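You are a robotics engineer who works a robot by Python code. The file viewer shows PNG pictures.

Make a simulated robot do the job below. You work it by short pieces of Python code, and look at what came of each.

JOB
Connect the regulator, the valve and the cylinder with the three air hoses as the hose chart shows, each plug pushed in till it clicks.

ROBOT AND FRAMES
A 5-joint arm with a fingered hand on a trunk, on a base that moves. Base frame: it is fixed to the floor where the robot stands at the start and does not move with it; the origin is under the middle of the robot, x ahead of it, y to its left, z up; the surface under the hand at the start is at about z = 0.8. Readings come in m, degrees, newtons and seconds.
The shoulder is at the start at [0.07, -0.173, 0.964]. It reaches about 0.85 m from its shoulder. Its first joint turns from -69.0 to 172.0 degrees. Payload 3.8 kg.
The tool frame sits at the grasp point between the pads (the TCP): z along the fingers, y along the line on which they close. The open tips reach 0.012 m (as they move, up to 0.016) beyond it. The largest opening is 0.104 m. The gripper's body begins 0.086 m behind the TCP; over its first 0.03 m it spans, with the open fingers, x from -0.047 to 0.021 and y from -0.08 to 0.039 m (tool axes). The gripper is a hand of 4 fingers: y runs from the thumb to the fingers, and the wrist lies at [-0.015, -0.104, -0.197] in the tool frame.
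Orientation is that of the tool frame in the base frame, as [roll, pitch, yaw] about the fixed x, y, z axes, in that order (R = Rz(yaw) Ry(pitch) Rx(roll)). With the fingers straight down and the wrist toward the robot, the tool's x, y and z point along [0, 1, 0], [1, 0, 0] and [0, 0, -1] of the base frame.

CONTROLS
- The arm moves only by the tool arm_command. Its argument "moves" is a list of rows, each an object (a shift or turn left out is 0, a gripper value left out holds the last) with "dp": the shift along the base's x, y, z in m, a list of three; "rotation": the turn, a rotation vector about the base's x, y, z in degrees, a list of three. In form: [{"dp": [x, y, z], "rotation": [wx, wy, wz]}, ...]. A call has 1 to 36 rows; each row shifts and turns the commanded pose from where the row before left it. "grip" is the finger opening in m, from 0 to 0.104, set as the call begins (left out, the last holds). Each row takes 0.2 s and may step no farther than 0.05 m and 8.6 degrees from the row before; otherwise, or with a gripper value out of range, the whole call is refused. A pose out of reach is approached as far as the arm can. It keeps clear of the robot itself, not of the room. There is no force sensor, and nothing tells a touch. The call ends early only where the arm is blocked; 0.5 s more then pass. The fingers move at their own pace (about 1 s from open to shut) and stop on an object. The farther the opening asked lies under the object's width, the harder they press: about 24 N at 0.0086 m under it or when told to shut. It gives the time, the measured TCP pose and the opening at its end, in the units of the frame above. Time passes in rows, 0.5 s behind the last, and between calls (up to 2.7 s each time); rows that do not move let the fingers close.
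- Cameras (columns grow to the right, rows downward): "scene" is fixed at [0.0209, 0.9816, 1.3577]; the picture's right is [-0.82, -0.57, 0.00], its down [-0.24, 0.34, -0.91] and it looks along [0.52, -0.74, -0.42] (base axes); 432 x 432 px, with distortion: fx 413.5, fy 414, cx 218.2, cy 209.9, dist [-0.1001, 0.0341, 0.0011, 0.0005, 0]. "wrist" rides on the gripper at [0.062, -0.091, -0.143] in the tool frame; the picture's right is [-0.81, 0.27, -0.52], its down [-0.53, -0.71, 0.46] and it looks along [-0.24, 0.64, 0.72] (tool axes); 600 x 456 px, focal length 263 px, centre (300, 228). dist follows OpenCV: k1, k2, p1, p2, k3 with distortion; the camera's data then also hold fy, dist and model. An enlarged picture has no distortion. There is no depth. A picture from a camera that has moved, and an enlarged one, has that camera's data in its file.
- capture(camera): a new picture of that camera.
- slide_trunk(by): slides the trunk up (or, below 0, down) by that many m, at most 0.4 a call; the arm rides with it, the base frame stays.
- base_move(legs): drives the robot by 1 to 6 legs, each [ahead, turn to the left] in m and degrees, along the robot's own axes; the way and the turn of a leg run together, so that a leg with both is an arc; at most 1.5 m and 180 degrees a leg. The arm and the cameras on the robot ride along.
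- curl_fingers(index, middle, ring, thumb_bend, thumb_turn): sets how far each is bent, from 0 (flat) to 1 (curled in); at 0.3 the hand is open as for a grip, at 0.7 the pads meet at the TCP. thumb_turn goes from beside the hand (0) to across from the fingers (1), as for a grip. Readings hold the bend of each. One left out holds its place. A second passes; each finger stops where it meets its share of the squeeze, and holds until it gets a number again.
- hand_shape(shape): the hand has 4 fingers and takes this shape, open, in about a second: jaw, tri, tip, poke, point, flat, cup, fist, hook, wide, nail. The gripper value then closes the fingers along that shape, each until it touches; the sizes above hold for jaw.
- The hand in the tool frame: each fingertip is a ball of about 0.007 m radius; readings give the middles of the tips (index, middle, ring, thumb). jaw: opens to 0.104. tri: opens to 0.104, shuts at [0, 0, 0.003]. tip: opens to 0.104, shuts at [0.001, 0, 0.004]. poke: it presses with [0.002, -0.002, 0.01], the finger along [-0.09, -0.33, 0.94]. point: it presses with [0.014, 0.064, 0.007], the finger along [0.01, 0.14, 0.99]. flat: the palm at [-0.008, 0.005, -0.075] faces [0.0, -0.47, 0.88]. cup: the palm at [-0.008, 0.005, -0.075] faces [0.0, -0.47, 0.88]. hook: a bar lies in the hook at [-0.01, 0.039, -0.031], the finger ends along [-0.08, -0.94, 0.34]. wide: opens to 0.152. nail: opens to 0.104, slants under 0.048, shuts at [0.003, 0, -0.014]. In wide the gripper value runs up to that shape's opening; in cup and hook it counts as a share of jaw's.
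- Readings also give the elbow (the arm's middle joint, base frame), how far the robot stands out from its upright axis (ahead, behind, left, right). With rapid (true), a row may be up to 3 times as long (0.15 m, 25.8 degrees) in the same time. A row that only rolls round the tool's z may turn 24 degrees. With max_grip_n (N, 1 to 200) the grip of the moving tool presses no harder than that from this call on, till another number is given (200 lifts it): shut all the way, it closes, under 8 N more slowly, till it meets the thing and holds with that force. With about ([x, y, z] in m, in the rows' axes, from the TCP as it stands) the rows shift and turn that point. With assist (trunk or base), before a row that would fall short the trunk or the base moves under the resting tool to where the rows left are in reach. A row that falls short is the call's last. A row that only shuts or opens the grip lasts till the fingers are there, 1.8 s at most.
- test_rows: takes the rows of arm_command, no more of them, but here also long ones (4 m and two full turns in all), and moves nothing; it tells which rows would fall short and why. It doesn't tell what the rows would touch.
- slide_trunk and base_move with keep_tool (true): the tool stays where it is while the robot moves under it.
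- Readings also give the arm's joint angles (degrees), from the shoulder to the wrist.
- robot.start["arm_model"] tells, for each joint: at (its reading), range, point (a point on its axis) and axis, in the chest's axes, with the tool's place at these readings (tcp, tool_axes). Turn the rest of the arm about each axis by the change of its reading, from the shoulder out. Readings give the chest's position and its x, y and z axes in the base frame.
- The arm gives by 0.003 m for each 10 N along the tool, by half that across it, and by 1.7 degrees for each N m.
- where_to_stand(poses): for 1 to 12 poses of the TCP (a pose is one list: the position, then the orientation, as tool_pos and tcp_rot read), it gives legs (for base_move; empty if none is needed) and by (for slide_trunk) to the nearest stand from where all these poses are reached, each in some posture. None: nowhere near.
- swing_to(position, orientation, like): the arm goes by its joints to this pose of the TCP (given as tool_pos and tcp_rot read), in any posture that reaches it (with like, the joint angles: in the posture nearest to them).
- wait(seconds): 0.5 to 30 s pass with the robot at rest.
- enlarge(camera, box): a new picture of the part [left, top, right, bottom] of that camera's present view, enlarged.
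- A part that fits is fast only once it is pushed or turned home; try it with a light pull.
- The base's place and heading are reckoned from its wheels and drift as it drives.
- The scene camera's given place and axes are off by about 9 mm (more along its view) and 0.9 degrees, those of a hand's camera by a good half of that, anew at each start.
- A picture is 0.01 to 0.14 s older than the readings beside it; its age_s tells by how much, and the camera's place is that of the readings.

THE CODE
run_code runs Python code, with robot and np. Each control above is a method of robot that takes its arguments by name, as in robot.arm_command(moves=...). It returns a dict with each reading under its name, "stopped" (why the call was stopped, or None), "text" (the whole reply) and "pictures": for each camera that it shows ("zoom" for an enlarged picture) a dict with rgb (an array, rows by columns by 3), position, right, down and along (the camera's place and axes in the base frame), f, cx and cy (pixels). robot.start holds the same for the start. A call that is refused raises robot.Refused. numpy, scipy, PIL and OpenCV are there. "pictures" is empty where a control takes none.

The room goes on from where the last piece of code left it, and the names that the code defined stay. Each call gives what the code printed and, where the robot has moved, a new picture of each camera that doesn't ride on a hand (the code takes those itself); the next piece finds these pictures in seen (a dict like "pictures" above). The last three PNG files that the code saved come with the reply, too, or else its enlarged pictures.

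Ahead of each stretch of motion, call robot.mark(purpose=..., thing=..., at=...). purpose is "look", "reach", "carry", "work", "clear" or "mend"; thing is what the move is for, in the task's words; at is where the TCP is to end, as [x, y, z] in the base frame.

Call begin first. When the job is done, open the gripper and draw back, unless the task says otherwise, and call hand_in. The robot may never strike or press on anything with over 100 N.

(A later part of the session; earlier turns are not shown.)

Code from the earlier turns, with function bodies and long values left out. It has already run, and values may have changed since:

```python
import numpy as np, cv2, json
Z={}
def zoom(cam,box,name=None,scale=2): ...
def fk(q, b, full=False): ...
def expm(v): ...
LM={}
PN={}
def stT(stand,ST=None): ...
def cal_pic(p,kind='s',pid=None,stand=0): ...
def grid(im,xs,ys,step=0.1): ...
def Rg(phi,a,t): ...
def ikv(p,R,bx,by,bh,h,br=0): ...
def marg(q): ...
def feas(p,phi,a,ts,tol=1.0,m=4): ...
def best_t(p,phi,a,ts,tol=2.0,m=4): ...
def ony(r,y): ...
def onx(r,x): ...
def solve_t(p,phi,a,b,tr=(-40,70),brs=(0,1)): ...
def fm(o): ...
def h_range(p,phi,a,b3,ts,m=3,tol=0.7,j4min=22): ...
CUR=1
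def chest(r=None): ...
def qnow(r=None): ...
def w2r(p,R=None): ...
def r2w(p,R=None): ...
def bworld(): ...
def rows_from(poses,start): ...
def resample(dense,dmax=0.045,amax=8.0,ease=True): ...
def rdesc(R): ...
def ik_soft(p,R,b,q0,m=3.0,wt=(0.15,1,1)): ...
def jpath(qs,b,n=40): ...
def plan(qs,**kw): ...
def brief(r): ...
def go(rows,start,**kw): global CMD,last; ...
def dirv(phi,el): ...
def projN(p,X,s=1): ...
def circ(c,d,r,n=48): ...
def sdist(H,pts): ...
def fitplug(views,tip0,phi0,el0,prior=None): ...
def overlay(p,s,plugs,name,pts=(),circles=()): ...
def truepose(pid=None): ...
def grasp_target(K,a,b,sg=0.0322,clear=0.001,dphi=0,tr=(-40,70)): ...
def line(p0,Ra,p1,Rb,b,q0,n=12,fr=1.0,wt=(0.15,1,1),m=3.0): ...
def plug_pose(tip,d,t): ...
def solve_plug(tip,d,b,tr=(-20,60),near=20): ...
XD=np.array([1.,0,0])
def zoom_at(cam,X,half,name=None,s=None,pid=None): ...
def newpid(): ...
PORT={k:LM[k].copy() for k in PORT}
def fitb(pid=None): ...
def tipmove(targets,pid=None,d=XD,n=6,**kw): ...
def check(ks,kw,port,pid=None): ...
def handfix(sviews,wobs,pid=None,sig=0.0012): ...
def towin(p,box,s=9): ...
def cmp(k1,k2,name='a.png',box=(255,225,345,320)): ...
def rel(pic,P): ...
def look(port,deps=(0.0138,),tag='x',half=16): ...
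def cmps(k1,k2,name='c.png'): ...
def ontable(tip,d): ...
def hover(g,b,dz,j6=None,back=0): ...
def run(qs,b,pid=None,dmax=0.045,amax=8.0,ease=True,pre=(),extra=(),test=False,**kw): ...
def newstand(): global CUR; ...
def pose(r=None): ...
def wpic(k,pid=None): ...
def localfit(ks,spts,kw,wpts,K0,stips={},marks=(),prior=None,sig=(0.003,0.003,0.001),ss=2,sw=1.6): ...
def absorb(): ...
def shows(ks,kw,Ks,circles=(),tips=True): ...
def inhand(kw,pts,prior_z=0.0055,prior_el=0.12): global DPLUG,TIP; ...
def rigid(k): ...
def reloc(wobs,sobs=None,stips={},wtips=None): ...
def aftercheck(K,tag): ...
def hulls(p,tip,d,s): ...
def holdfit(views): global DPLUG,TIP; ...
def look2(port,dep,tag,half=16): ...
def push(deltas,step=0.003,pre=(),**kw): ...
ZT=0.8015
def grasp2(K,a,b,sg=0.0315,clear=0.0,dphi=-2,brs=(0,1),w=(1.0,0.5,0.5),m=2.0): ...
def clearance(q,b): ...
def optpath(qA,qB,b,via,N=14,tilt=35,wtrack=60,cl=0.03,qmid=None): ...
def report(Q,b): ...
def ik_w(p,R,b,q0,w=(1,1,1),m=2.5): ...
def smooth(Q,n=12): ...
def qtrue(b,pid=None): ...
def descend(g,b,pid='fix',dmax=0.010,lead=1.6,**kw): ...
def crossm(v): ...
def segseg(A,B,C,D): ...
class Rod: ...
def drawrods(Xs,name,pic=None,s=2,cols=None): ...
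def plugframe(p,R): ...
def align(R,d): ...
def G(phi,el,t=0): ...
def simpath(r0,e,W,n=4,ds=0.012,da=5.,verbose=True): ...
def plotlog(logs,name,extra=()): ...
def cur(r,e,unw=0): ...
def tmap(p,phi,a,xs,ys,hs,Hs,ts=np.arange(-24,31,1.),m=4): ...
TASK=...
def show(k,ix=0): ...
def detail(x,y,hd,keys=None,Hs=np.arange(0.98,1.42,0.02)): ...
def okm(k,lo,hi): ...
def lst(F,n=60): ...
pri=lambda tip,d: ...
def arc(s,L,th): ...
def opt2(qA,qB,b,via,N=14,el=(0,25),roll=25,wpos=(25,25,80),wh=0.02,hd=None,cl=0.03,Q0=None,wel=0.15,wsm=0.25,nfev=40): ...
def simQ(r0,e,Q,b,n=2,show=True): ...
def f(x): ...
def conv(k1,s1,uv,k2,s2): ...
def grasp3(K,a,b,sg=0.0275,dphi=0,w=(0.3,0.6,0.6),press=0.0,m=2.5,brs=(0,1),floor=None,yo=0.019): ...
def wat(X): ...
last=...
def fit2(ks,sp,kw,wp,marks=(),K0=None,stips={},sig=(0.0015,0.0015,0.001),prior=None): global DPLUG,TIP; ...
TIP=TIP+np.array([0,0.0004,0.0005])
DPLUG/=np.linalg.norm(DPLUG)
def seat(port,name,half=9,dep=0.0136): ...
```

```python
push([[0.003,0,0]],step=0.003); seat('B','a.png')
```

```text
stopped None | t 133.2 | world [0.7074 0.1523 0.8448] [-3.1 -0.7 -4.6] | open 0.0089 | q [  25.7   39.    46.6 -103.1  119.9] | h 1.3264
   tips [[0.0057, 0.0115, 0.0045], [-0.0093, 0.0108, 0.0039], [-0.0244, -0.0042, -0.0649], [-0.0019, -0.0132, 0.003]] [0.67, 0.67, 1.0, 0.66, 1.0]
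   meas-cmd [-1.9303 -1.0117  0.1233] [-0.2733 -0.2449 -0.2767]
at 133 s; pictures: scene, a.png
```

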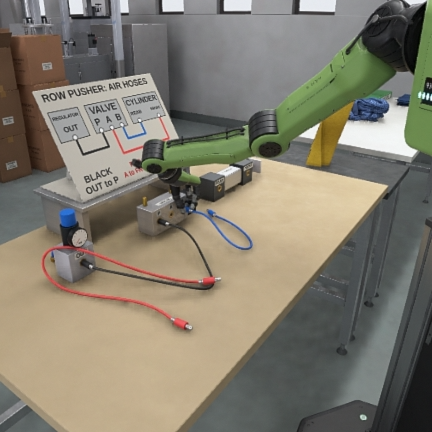

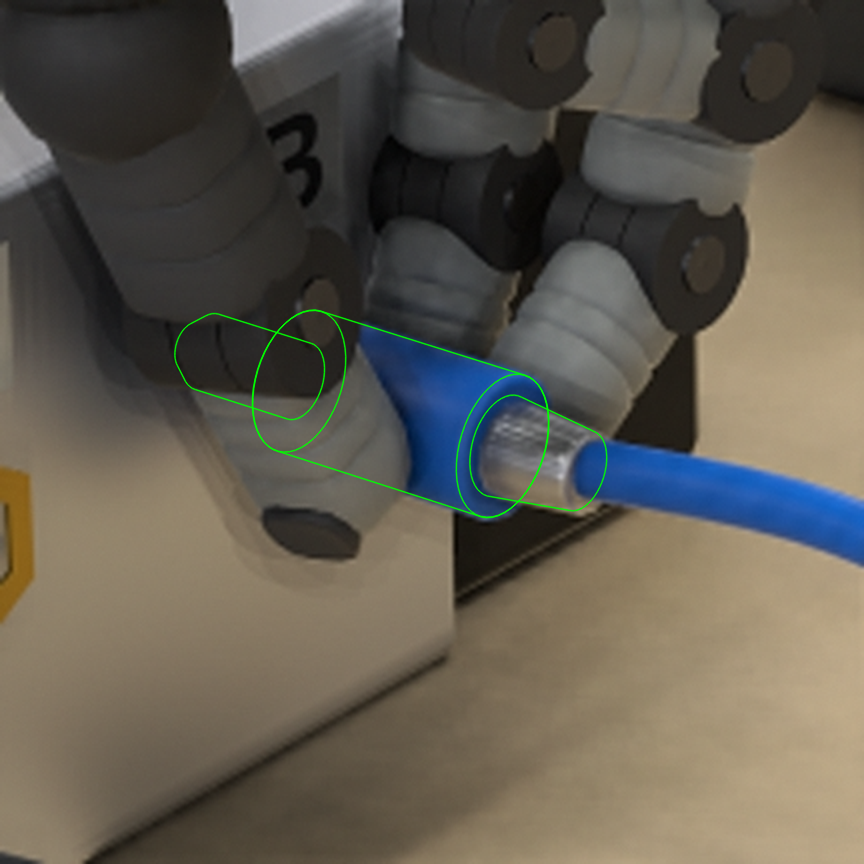

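```python
push([[-0.0135,-0.0005,0]],step=0.0045); seat('B','a.png')
```

```text
stopped None | t 134.5 | world [0.7049 0.1538 0.844 ] [-2.5 -0.4 -5.5] | open 0.0088 | q [  23.4   39.    50.8 -105.3  120.7] | h 1.3267
   tips [[0.0079, 0.0111, 0.0039], [-0.0093, 0.0108, 0.0039], [-0.0244, -0.0042, -0.0649], [-0.0005, -0.0129, 0.0025]] [0.67, 0.67, 1.0, 0.66, 1.0]
   meas-cmd [11.0486  1.6917 -0.8134] [ 0.6972 -0.2285  0.6458]
at 134 s; pictures: scene, a.png
```

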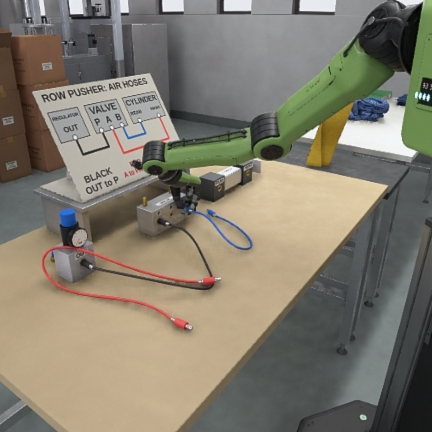

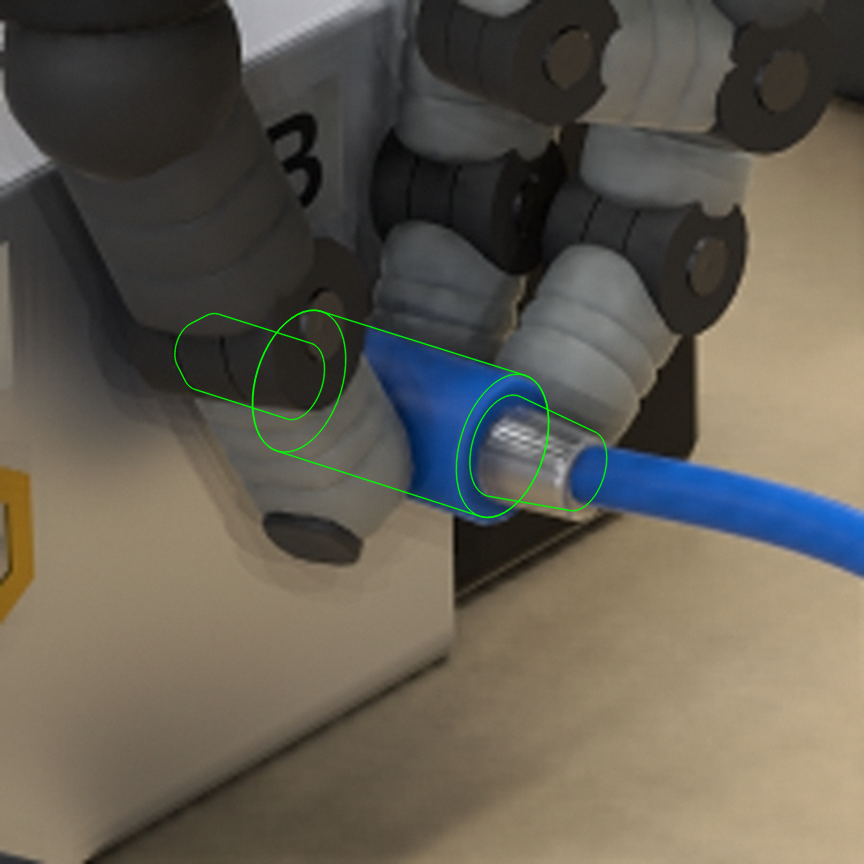

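```python
push([[-0.0035,0,0]],step=0.004); seat('B','a.png')
Z['sb1']=zoom('scene',[190,195,250,255],'b.png',2)
```

```text
stopped None | t 135.2 | world [0.7035 0.1524 0.8438] [-2.4 -0.4 -5.8] | open 0.0089 | q [  22.8   39.    51.8 -105.9  120.9] | h 1.3254
   tips [[0.0079, 0.0111, 0.0039], [-0.0093, 0.0108, 0.0039], [-0.0244, -0.0042, -0.0649], [-0.0005, -0.0129, 0.0025]] [0.67, 0.67, 1.0, 0.66, 1.0]
   meas-cmd [ 2.0823 -1.3759 -0.2102] [ 0.0561 -0.0587  0.1499]
at 135 s; pictures: scene, a.png, b.png
```

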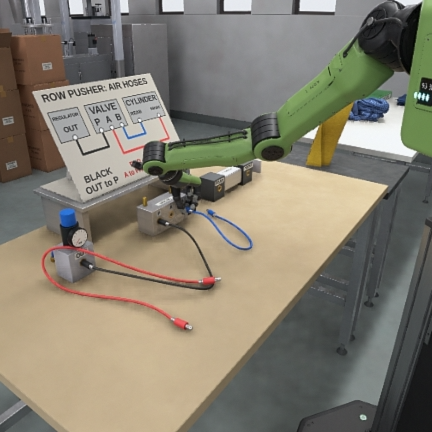

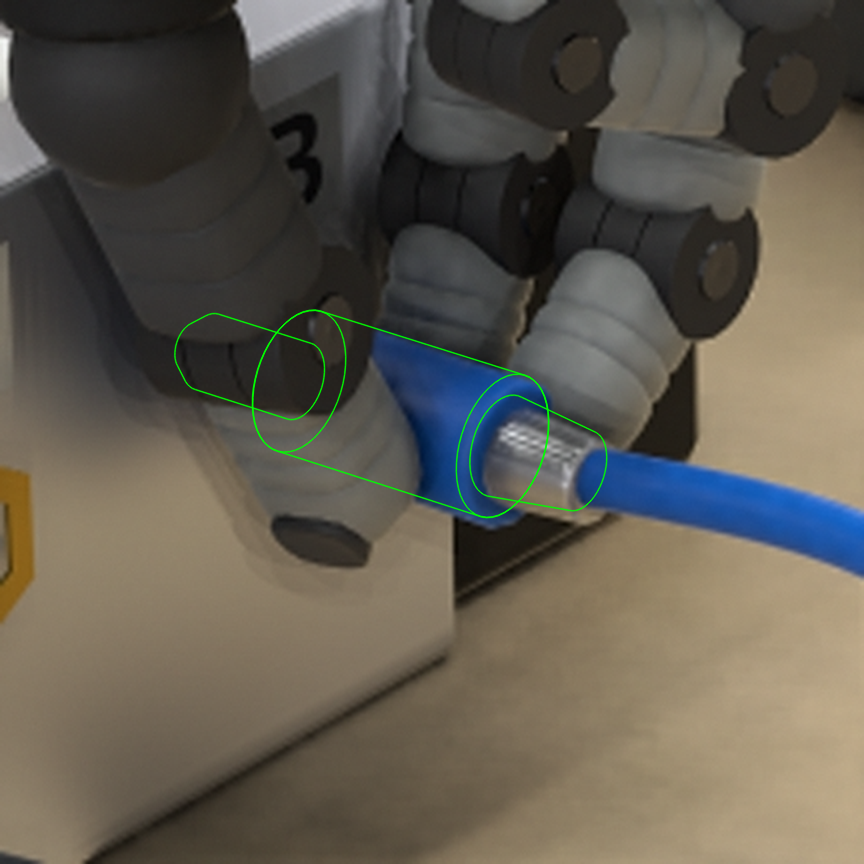

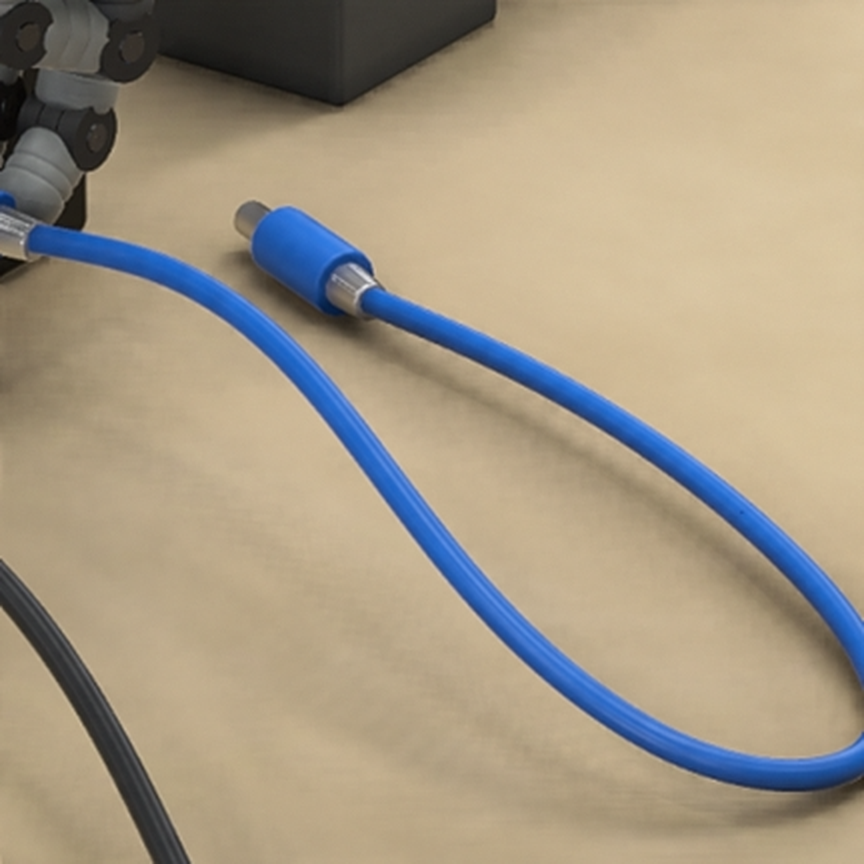

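```python
Z['sb1']=zoom('scene',[200,202,222,224],'a.png',2)
print(last['text'])
```

```text
time_s: 135.2
tool_pos: [0.7052, 0.1397, 0.8434]
tcp_rot: [174.2, 0.4, -3.1]
opening: 0.0089
shape: tri
bend: [0.67, 0.67, 1.0, 0.66, 1.0]
fingertips: [[0.0079, 0.0111, 0.0039], [-0.0093, 0.0108, 0.0039], [-0.0244, -0.0042, -0.0649], [-0.0005, -0.0129, 0.0025]]
joint angles: [22.8, 39.0, 0.0, 51.8, 0.0, -105.9, 120.9]
elbow: [0.4484, 0.1387, 1.0943]
joints allow a turn about the tool's z of: [20.0, -10.0]
trunk travel left (down, up): [-0.777, 0.163]
robot x, y, heading: [0.0201, 0.204, 53.7]
stands out: [0.508, 0.272, 0.309, 0.624]
chest position: [0.025, 0.2052, 1.3254]
chest axes: [[0.5932, 0.8051, -0.0011], [-0.8051, 0.5932, 0.0015], [0.0018, 0.0, 1.0]]
at 135 s; pictures: a.png
```

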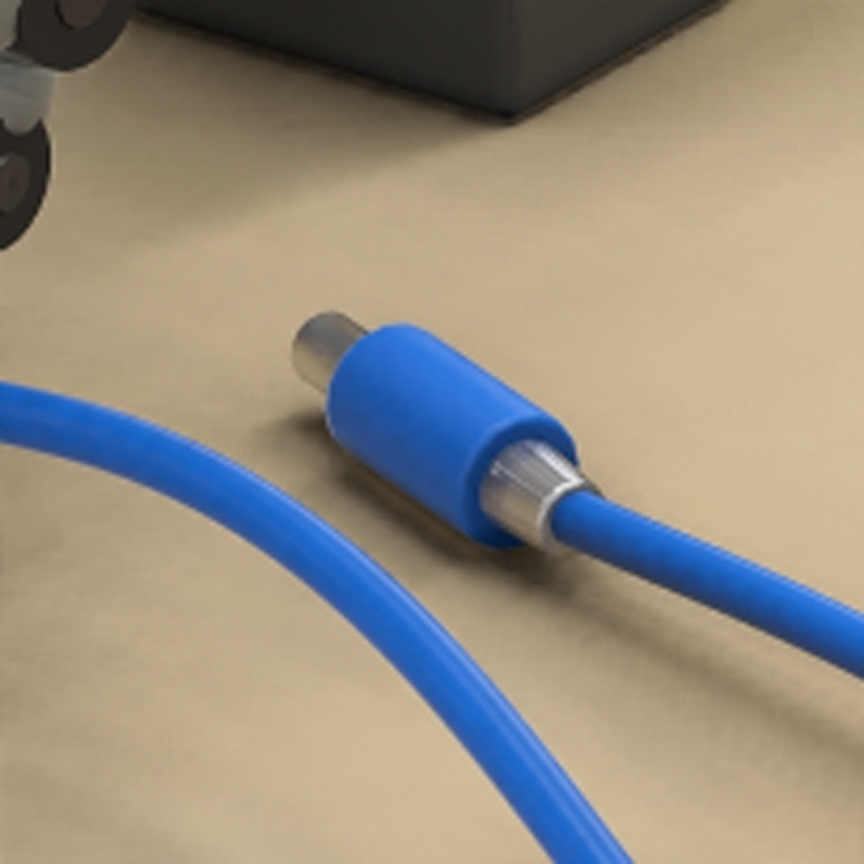

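```python
sp1=dict(body=[(450,347),(520,392),(380,481),(440,521)],front=[(326,410),(345,355),(400,324)],rear=[(578,455),(495,548),(558,418)],nip=[(293,350),(312,318),(345,316),(305,376)],fer=[(580,470),(530,543),(555,557)])
KB1=fitplug([(cal_pic(Z['sb1']),2,sp1)],[0.69,0.07,0.812],-22,4,prior=pri)
overlay(cal_pic(Z['sb1']),2,[KB1],'a.png')
c=KB1[0]-KB1[1]*0.0275; ph=np.degrees(np.arctan2(KB1[1][1],KB1[1][0]))
TASK['b1']=(tuple(c+[0,0,0.004]),ph,4); TASK['R0']=((0.680,-0.036,0.845),0,3); TASK['R']=((0.712,-0.036,0.845),0,3)
bb=np.array([0.0189,0.2064])
for hd in (34,38,42,46): detail(bb[0],bb[1],hd,['b1','R0','R'],np.arange(1.22,1.45,0.02))
```

```text
tip [0.6958 0.0664 0.8095] phi,el [-21.6137   0.8923] sd [0.91 1.27 0.76 0.66 0.55] rms mm 0.31
stand 0.0189 0.2064 34
     122 124 126 128 130 132 134 136 138 140 142 144
b1     .   .   .   9   9  10  11  12  13  14   .   .
R0     .  -3  -2  -1   0   1   2   3   4   6   7  10
R      0   1   1   2   3   4   5   6   8   .   .   .
stand 0.0189 0.2064 38
     122 124 126 128 130 132 134 136 138 140 142 144
b1     .   .   .   .   5   5   6   8   9  11   .   .
R0     .   .  -7  -6  -5  -4  -3  -2   0   1   3   6
R     -6  -5  -4  -3  -2  -1   0   2   4   6   .   .
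stand 0.0189 0.2064 42
     122 124 126 128 130 132 134 136 138 140 142 144
b1     .   .   .   .   0   1   2   3   5   7   .   .
R0     .   . -13 -12 -10  -9  -8  -6  -5  -3  -1   2
R    -11 -10  -9  -8  -7  -6  -4  -3  -1   2   .   .
stand 0.0189 0.2064 46
     122 124 126 128 130 132 134 136 138 140 142 144
b1     .   .   .   .  -5  -4  -3  -1   1   .   .   .
R0     .   .   . -17 -16 -14 -13 -11  -9  -7  -5  -2
R      . -16 -15 -14 -12 -11  -9  -7  -5  -2   .   .
at 135 s; pictures: a.png
```

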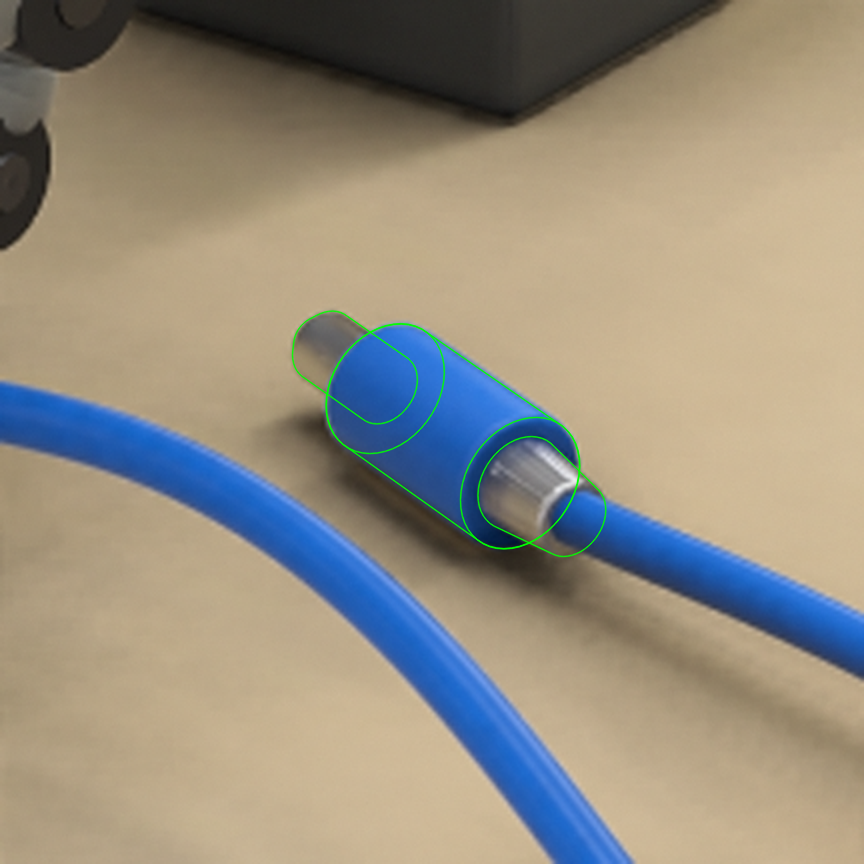

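```python
b=np.array([0.0189,0.2064,54.4855,1.3266]); bn=b.copy(); bn[2]=43.3
g=grasp3(KB1,2.5,bn); print(g[0],g[2:])
p,R=truepose(); Rh=Rg(-18,10,-2)
qh=ik_w(g[0]+[-0.004,0,0.062],Rh,bn,g[2]); print(qh,fk(qh,bn)[0],rdesc(fk(qh,bn)[1]))
pc=p+[-0.0043,0,0]; qA=ik_w(pc,R,b,qnow())
q1=ik_w(pc+[-0.006,0,0.018],Rg(-2.5,3,-6),b,qA); q2=ik_w(np.array([0.688,0.172,0.878]),Rg(-4,8,-5),b,q1)
Q=smooth([qA,q1,q2,qh],4); report(Q,b)
```

```text
[0.6701 0.0767 0.8127] (array([  27.2378,   32.9934,   45.698 , -103.161 ,  132.4008]), array([-21.6,   2.5,  -1. ]), np.float64(0.0))
[  43.1049   35.9634   27.7555 -112.5     124.2313] [0.6662 0.0767 0.8746] (np.float64(-29.819333048139367), np.float64(-11.150848367825967), np.float64(-4.438301409536449))
[  23.   39.   52. -106.  121.] [0.699 0.152 0.844] [-2. -0. -6.] elbow [0.45 0.15 1.09] clear 0.001
[  20.   39.   58. -110.  123.] [0.695 0.15  0.857] [-2.  1. -7.] elbow [0.44 0.13 1.09] clear 0.01
[  17.   40.   65. -111.  126.] [0.692 0.157 0.866] [-2.  5. -7.] elbow [0.43 0.12 1.09] clear 0.017
[  13.   40.   73. -112.  130.] [0.689 0.168 0.875] [-0. 10. -6.] elbow [0.43 0.11 1.08] clear 0.021
[  12.   40.   75. -112.  131.] [0.688 0.172 0.878] [ 0. 11. -5.] elbow [0.42 0.11 1.08] clear 0.022
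[  13.   40.   74. -112.  131.] [0.69  0.174 0.878] [-0. 11. -5.] elbow [0.42 0.11 1.08] clear 0.02
[  15.   39.   72. -112.  131.] [0.693 0.176 0.878] [-2. 10. -5.] elbow [0.43 0.12 1.08] clear 0.017
[  18.   39.   68. -112.  130.] [0.697 0.18  0.878] [-4.  9. -4.] elbow [0.43 0.13 1.08] clear 0.012
[  22.   38.   62. -112.  130.] [0.701 0.183 0.877] [-6.  7. -4.] elbow [0.44 0.14 1.09] clear 0.007
[  27.   38.   54. -112.  128.] [0.702 0.187 0.875] [-10.   3.  -4.] elbow [0.45 0.17 1.1 ] clear 0.005
[  34.   37.   42. -112.  127.] [0.697 0.193 0.873] [-14.  -3.  -4.] elbow [0.47 0.19 1.12] clear 0.01
[  43.   36.   28. -112.  124.] [0.679 0.205 0.875] [-19. -11.  -4.] elbow [0.48 0.22 1.15] clear 0.011
at 135 s; pictures: none, as the robot has not moved
```

```python
q1=ik_w(pc+[-0.005,0,0.018],Rg(-2.5,4,-6),b,qA); q2=ik_w(np.array([0.680,0.192,0.876]),Rg(-5,14,-2),b,q1)
Q=smooth([qA,q1,q2],4); report(Q,b); print(fk(q2,bn)[0],rdesc(fk(q2,bn)[1]))
robot.mark(purpose='clear',thing='blue hose plug in valve port B',at=wat(fk(q2,b)[0]))
PN['fix']=np.r_[stT(CUR)[0].T@np.array([-0.0043,0,0]),0,0,0]
run(Q,b,'fix',dmax=0.02,amax=5,pre=[{'dp':[0,0,0]}],grip=0.026,max_grip_n=200); PN.pop('fix',None)
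seat('B','c.png')
robot.mark(purpose='reach',thing='other blue hose plug',at=wat(g[0]))
last=robot.base_move(legs=[[0,float(bn[2]-bworld()[2])]]); brief(last); newstand(); print(bworld())
aftercheck(KB1,'h3')
```

```text
[  23.   39.   52. -106.  121.] [0.699 0.152 0.844] [-2. -0. -6.] elbow [0.45 0.15 1.09] clear 0.001
[  21.   39.   56. -108.  122.] [0.697 0.15  0.852] [-2.  1. -7.] elbow [0.44 0.14 1.09] clear 0.006
[  19.   40.   60. -110.  124.] [0.695 0.15  0.859] [-2.  3. -7.] elbow [0.44 0.13 1.09] clear 0.012
[  17.   40.   64. -111.  126.] [0.694 0.155 0.864] [-2.  5. -7.] elbow [0.43 0.12 1.09] clear 0.016
[  15.   40.   68. -111.  128.] [0.692 0.161 0.868] [-2.  7. -6.] elbow [0.43 0.12 1.08] clear 0.018
[  14.   39.   72. -112.  131.] [0.689 0.17  0.871] [-2. 10. -5.] elbow [0.43 0.11 1.08] clear 0.021
[  12.   39.   75. -112.  134.] [0.685 0.18  0.874] [-2. 13. -4.] elbow [0.42 0.11 1.07] clear 0.024
[  11.   38.   79. -112.  138.] [0.68  0.192 0.876] [-3. 16. -2.] elbow [0.41 0.11 1.07] clear 0.029
[0.6647 0.064  0.876 ] (np.float64(-14.120583325437114), np.float64(15.71921062793204), np.float64(-1.8464310894626275))
6 rows: every row is in reach
stopped None | t 137.7 | world [0.68   0.1917 0.8761] [-3.2 15.4 -2.1] | open 0.0251 | q [  11.1   38.1   79.1 -113.1  137.7] | h 1.3266
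   tips [[0.0078, 0.0202, 0.0037], [-0.0091, 0.0196, 0.0045], [-0.025, -0.007, -0.0546], [-0.0001, -0.0217, 0.0031]] [0.6, 0.6, 0.95, 0.6, 1.0]
   meas-cmd [-4.3012 -0.2212  0.1543] [-0.2459  0.2903 -0.3613]
stopped None | t 139.2 | world [0.6642 0.0676 0.8758] [-14.1  15.5  -2.1] | open 0.0251 | q [  11.1   38.2   79.1 -113.1  137.7] | h 1.3266
   tips [[0.0097, 0.0204, 0.0039], [-0.0091, 0.0196, 0.0045], [-0.025, -0.007, -0.0546], [-0.0001, -0.0217, 0.0031]] [0.6, 0.6, 0.95, 0.6, 1.0]
[ 0.0181  0.2096 43.2855  1.3266]
in tool s=32 [-0.0186 -0.0132  0.0636] [0.9596 0.1208 0.2542]
at 139 s; pictures: scene, c.png, a.png, b.png
```

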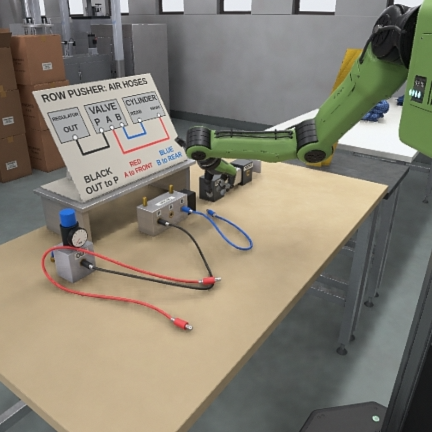

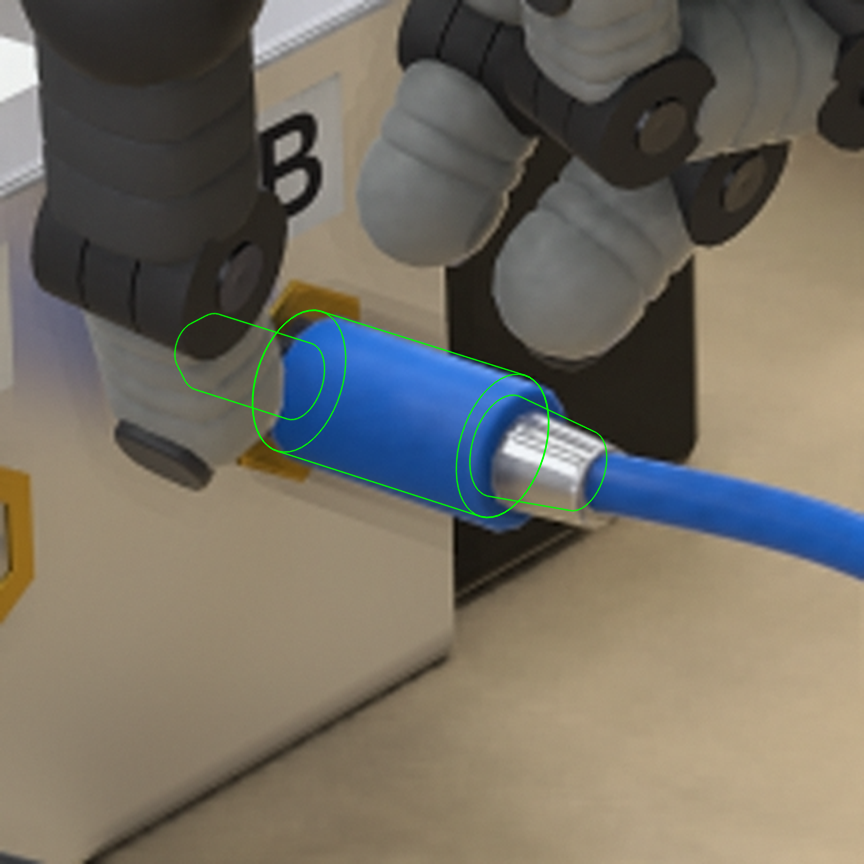

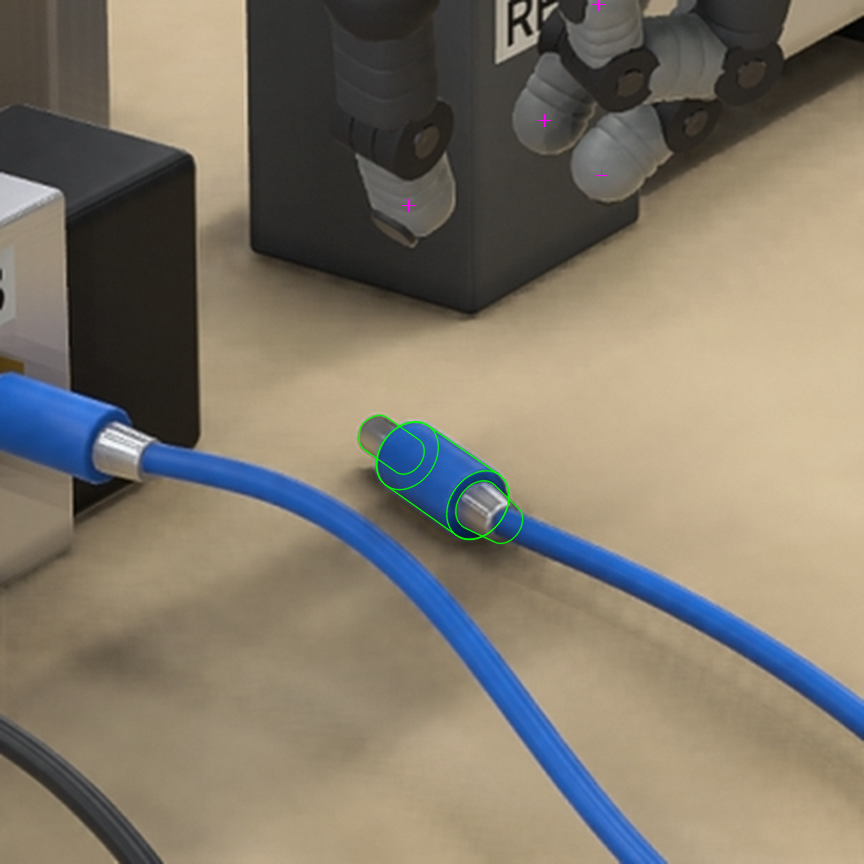

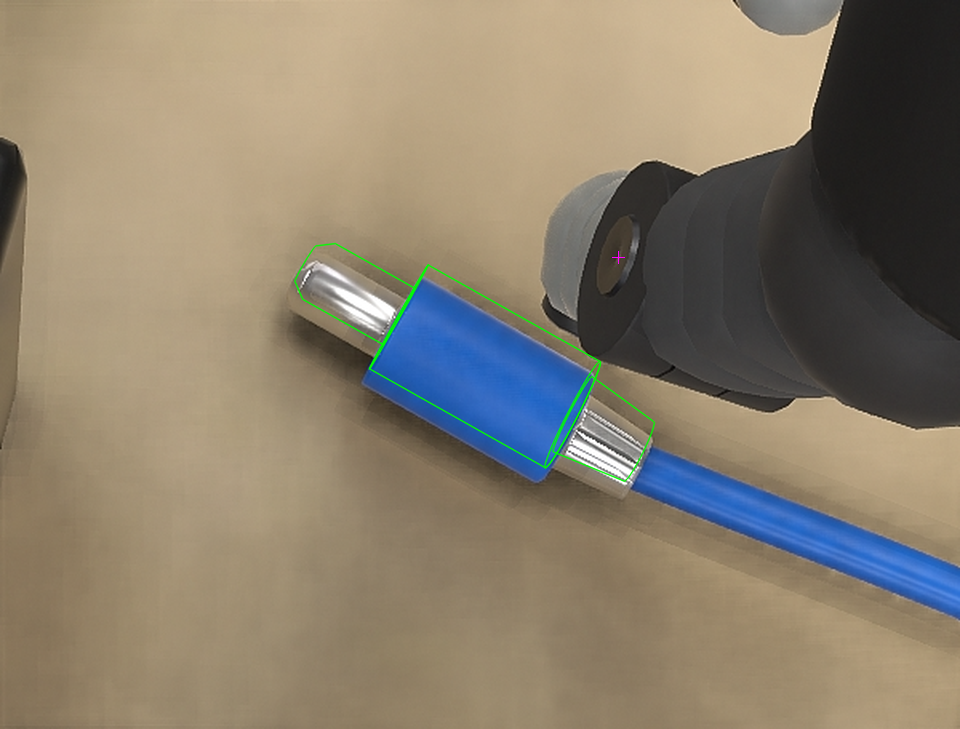

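```python
seat('B','a.png',half=6); 
Z['wBs']=zoom_at('wrist',PORT['B']-XD*0.012,45); overlay(wpic('wBs'),1.6,[(PORT['B']+XD*0.0136,XD)],'b.png')
seat('OUT','c.png',half=6)
```

```text
at 139 s; pictures: a.png, b.png, c.png
```

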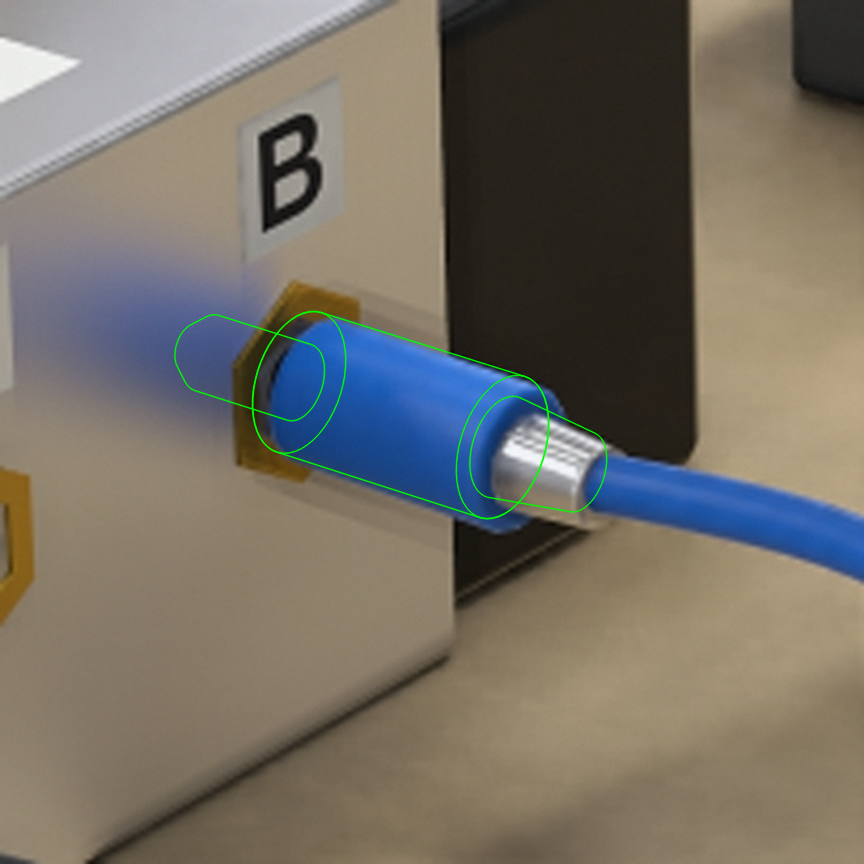

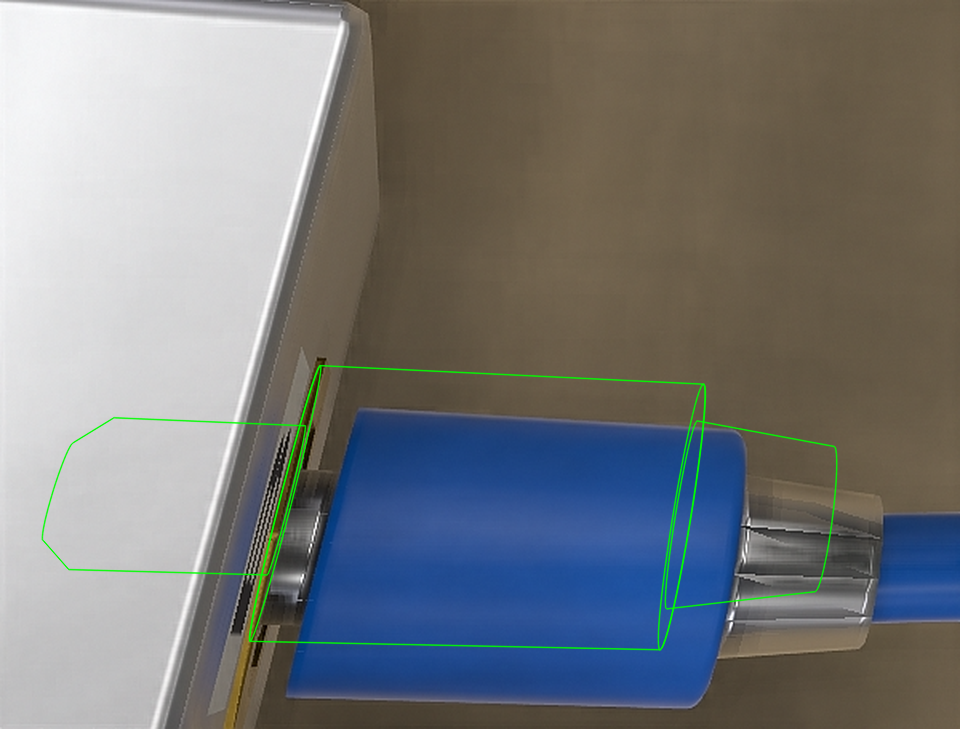

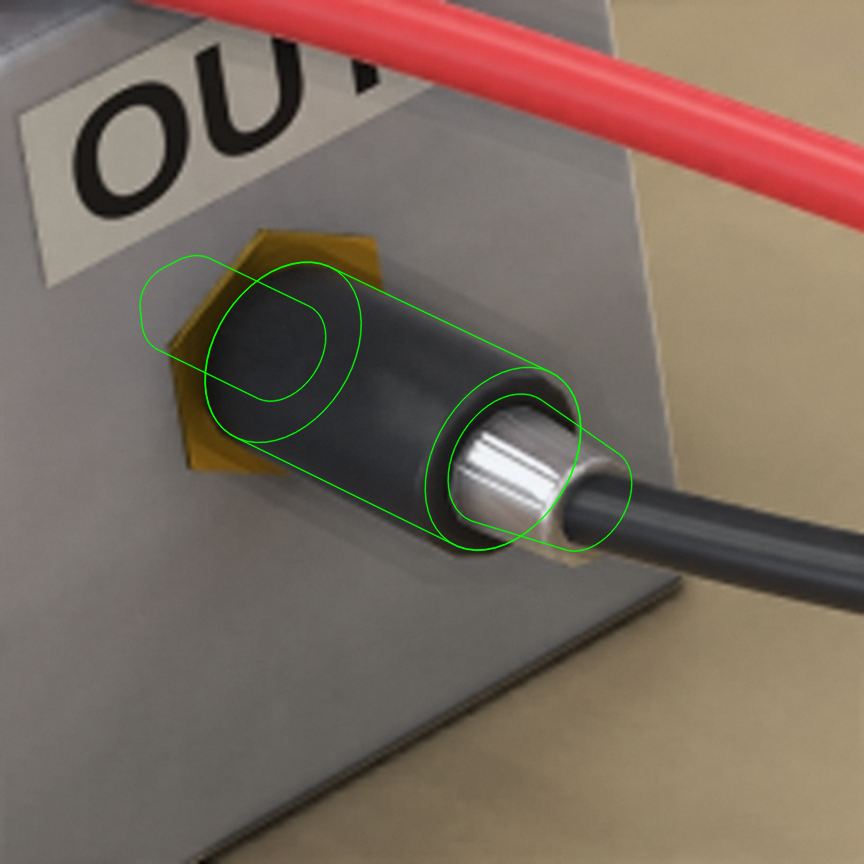

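```python
PN.pop('fix',None)
Z['wh3b']=zoom('wrist',[130,60,430,288])
pw=wpic('wh3b'); nm=['sil2','v_ftr','c1t','c1tb','c1b','c2b','c3b','c4t','c4b']
overlay(pw,1.6,[],'a.png',pts=[LM[n] for n in nm]+[PORT['REAR']]); print({n:projN(pw,LM[n],1.6)[0].round(0) for n in nm})
```

```text
{'sil2': array([-327., 1074.]), 'v_ftr': array([171., 967.]), 'c1t': array([329., 388.]), 'c1tb': array([ 84., 328.]), 'c1b': array([302., 559.]), 'c2b': array([335., 425.]), 'c3b': array([380., 251.]), 'c4t': array([427.,  29.]), 'c4b': array([397., 183.])}
at 139 s; pictures: a.png
```

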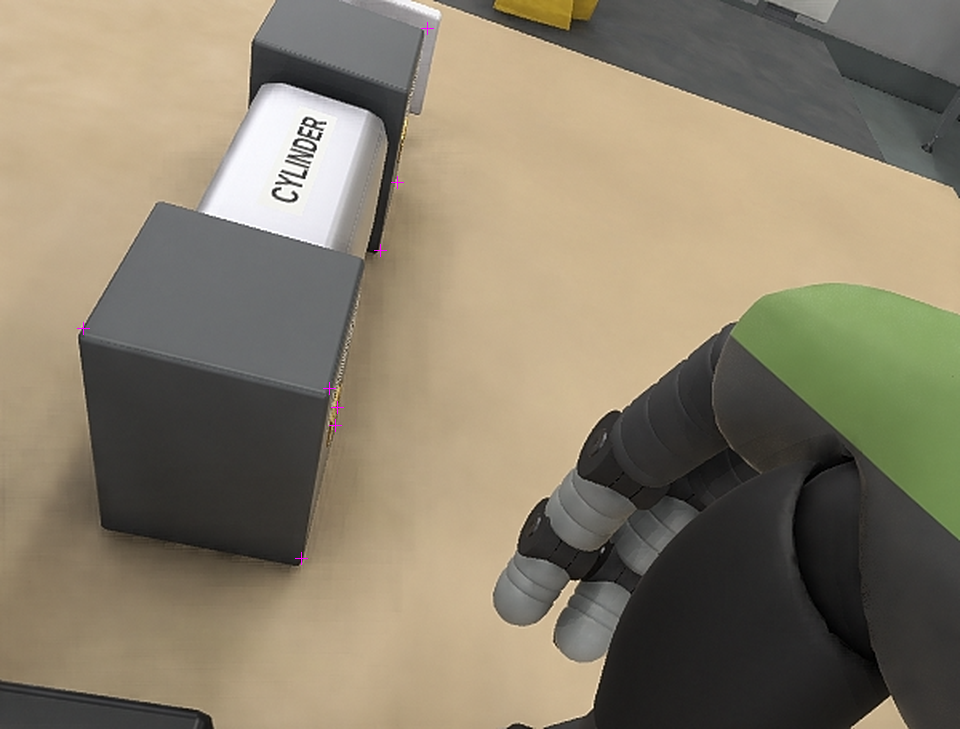

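```python
wp=dict(body=[(460,298),(530,336),(570,359),(400,406),(460,440),(520,473)],front=[(362,383),(421,278),(390,330)],rear=[(593,375),(538,483)],nip=[(290,295),(305,265),(325,258),(380,286),(310,322),(360,350)],fer=[(610,408),(645,434),(580,483),(620,498)])
mk=[(LM[n],conv('wh3b',1.6,uv,'wh3',1.6),3*Z['wh3']['f']/Z['wh3b']['f']) for n,uv in dict(c1t=(326,393),c1tb=(79,333),c1b=(299,565),c3b=(377,253),c4t=(425,31)).items()]
K=localfit('sb1',sp1,'wh3',wp,KB1,marks=mk,prior=lambda tip,d:[(tip[2]-d[2]*0.0393-ZT-0.0071)/0.0008],sig=(0.004,0.004,0.001))
KB1=K; absorb(); b=bworld(); shows('sh3','wh3',[K])
g=grasp3(KB1,3,b,sg=0.0277,press=-0.0005); print(b,g[0],g[2:],g[1].T@(KB1[0]-g[0]),g[1].T@KB1[1])
```

```text
tip [0.6959 0.0662 0.8094] phi,el [-21.8092   0.745 ] hand fix mm [-0.5028 -2.0856 -0.0543] 
 sd [0.42 0.59 0.38 0.35 0.48 0.4  0.66 0.69] rms 0.88 max 3.5
[ 0.0176  0.2075 43.2855  1.3266] [0.67   0.0766 0.813 ] (array([  27.1063,   33.0987,   45.881 , -102.9633,  132.8006]), array([-21.8,   3. ,  -0.9]), np.float64(0.0)) [ 0.0277 -0.      0.0051] [ 0.9992 -0.0002  0.0398]
at 139 s; pictures: a.png, b.png
```

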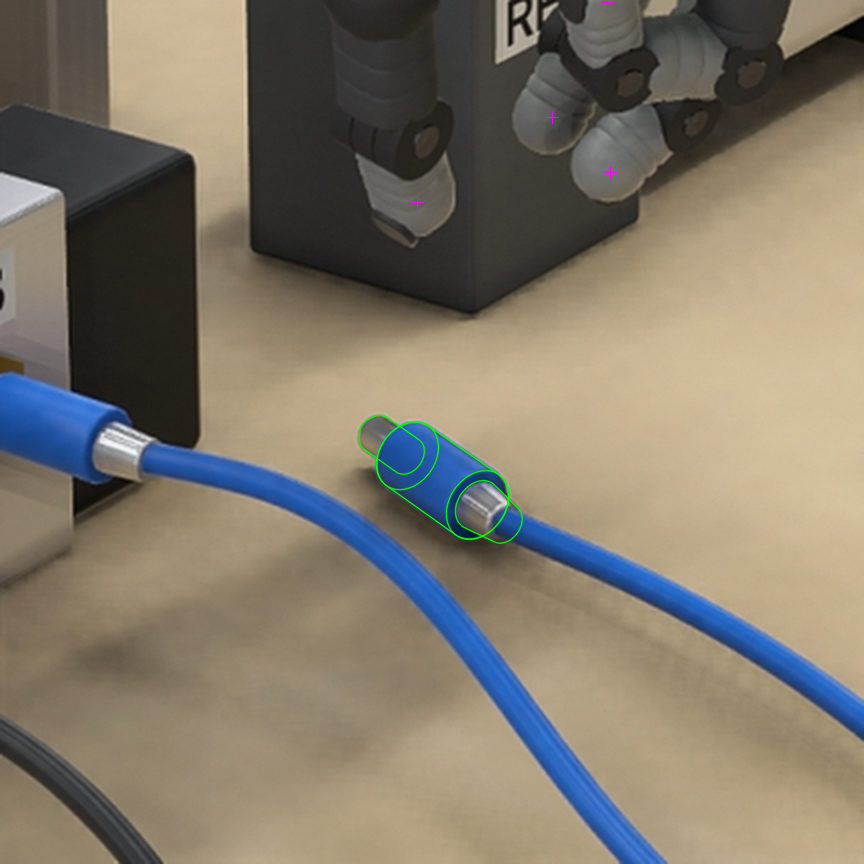

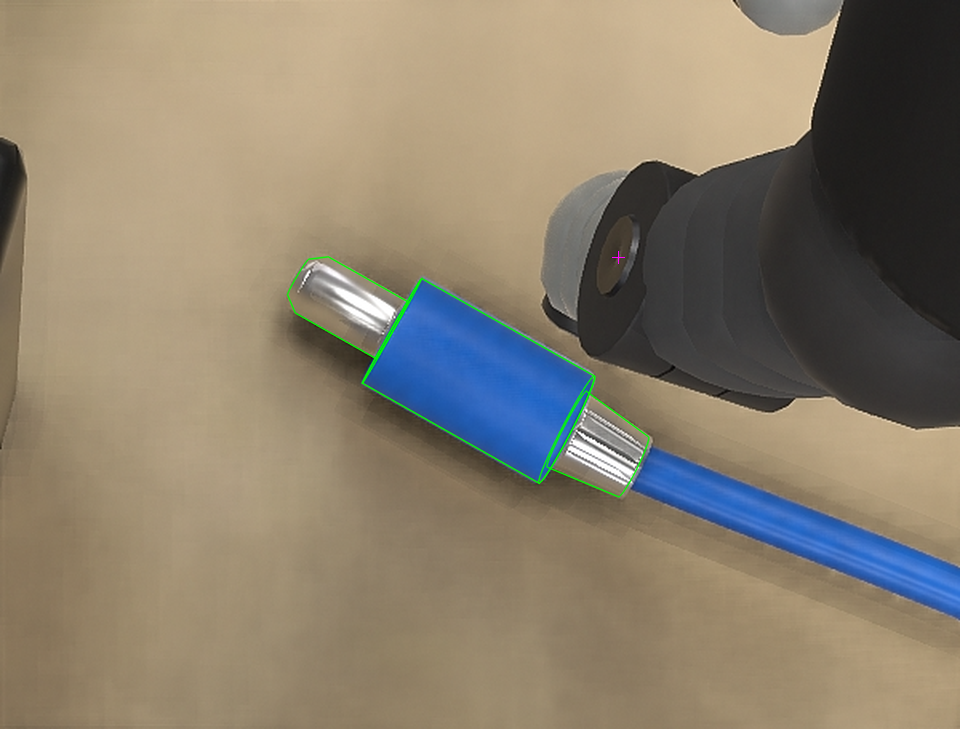

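```python
g=grasp3(KB1,2,b,sg=0.0277,press=-0.0005)
descend(g,b,dmax=0.016); 
Z['sg3']=zoom_at('scene',KB1[0]-KB1[1]*0.025,14); Z['wg3']=zoom_at('wrist',KB1[0]-KB1[1]*0.025,45); shows('sg3','wg3',[KB1])
p,R=truepose(); print(R.T@(KB1[0]-p),R.T@KB1[1])
```

```text
[  11.3   38.1   78.6 -112.6  137.5] [0.6637 0.0655 0.8757] [-14.2  15.4  -1.9]
[  13.7   37.    74.  -111.7  136.6] [0.6654 0.0685 0.8652] [-15.5  13.2  -1.7]
[  16.3   36.    69.1 -110.5  135.6] [0.6671 0.0714 0.8548] [-16.8  11.   -1.5]
[  19.1   35.    63.6 -109.1  134.7] [0.6688 0.0744 0.8443] [-18.    8.7  -1.3]
[  22.    34.2   57.7 -107.4  133.8] [0.6701 0.0766 0.8338] [-19.3   6.5  -1.2]
[  24.8   33.6   51.4 -105.4  132.9] [0.6701 0.0766 0.8233] [-20.5   4.3  -1.2]
[  28.1   33.1   44.2 -102.7  131.9] [0.6701 0.0766 0.8129] [-21.8   2.   -1. ]
6 rows: every row is in reach
stopped None | t 141.5 | world [0.6701 0.0771 0.8125] [-21.8   1.9  -1.4] | open 0.0252 | q [  27.9   33.1   44.8 -103.6  132. ] | h 1.3266
   tips [[0.0097, 0.0204, 0.0039], [-0.0091, 0.0196, 0.0045], [-0.025, -0.007, -0.0546], [-0.0001, -0.0217, 0.0031]] [0.6, 0.6, 0.95, 0.6, 1.0]
   meas-cmd [-0.005   0.4667 -0.4279] [-0.2837  0.2803 -0.0452]
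[0.0279 0.0004 0.004 ] [ 0.9998 -0.0006  0.0197]
at 142 s; pictures: scene, a.png, b.png
```

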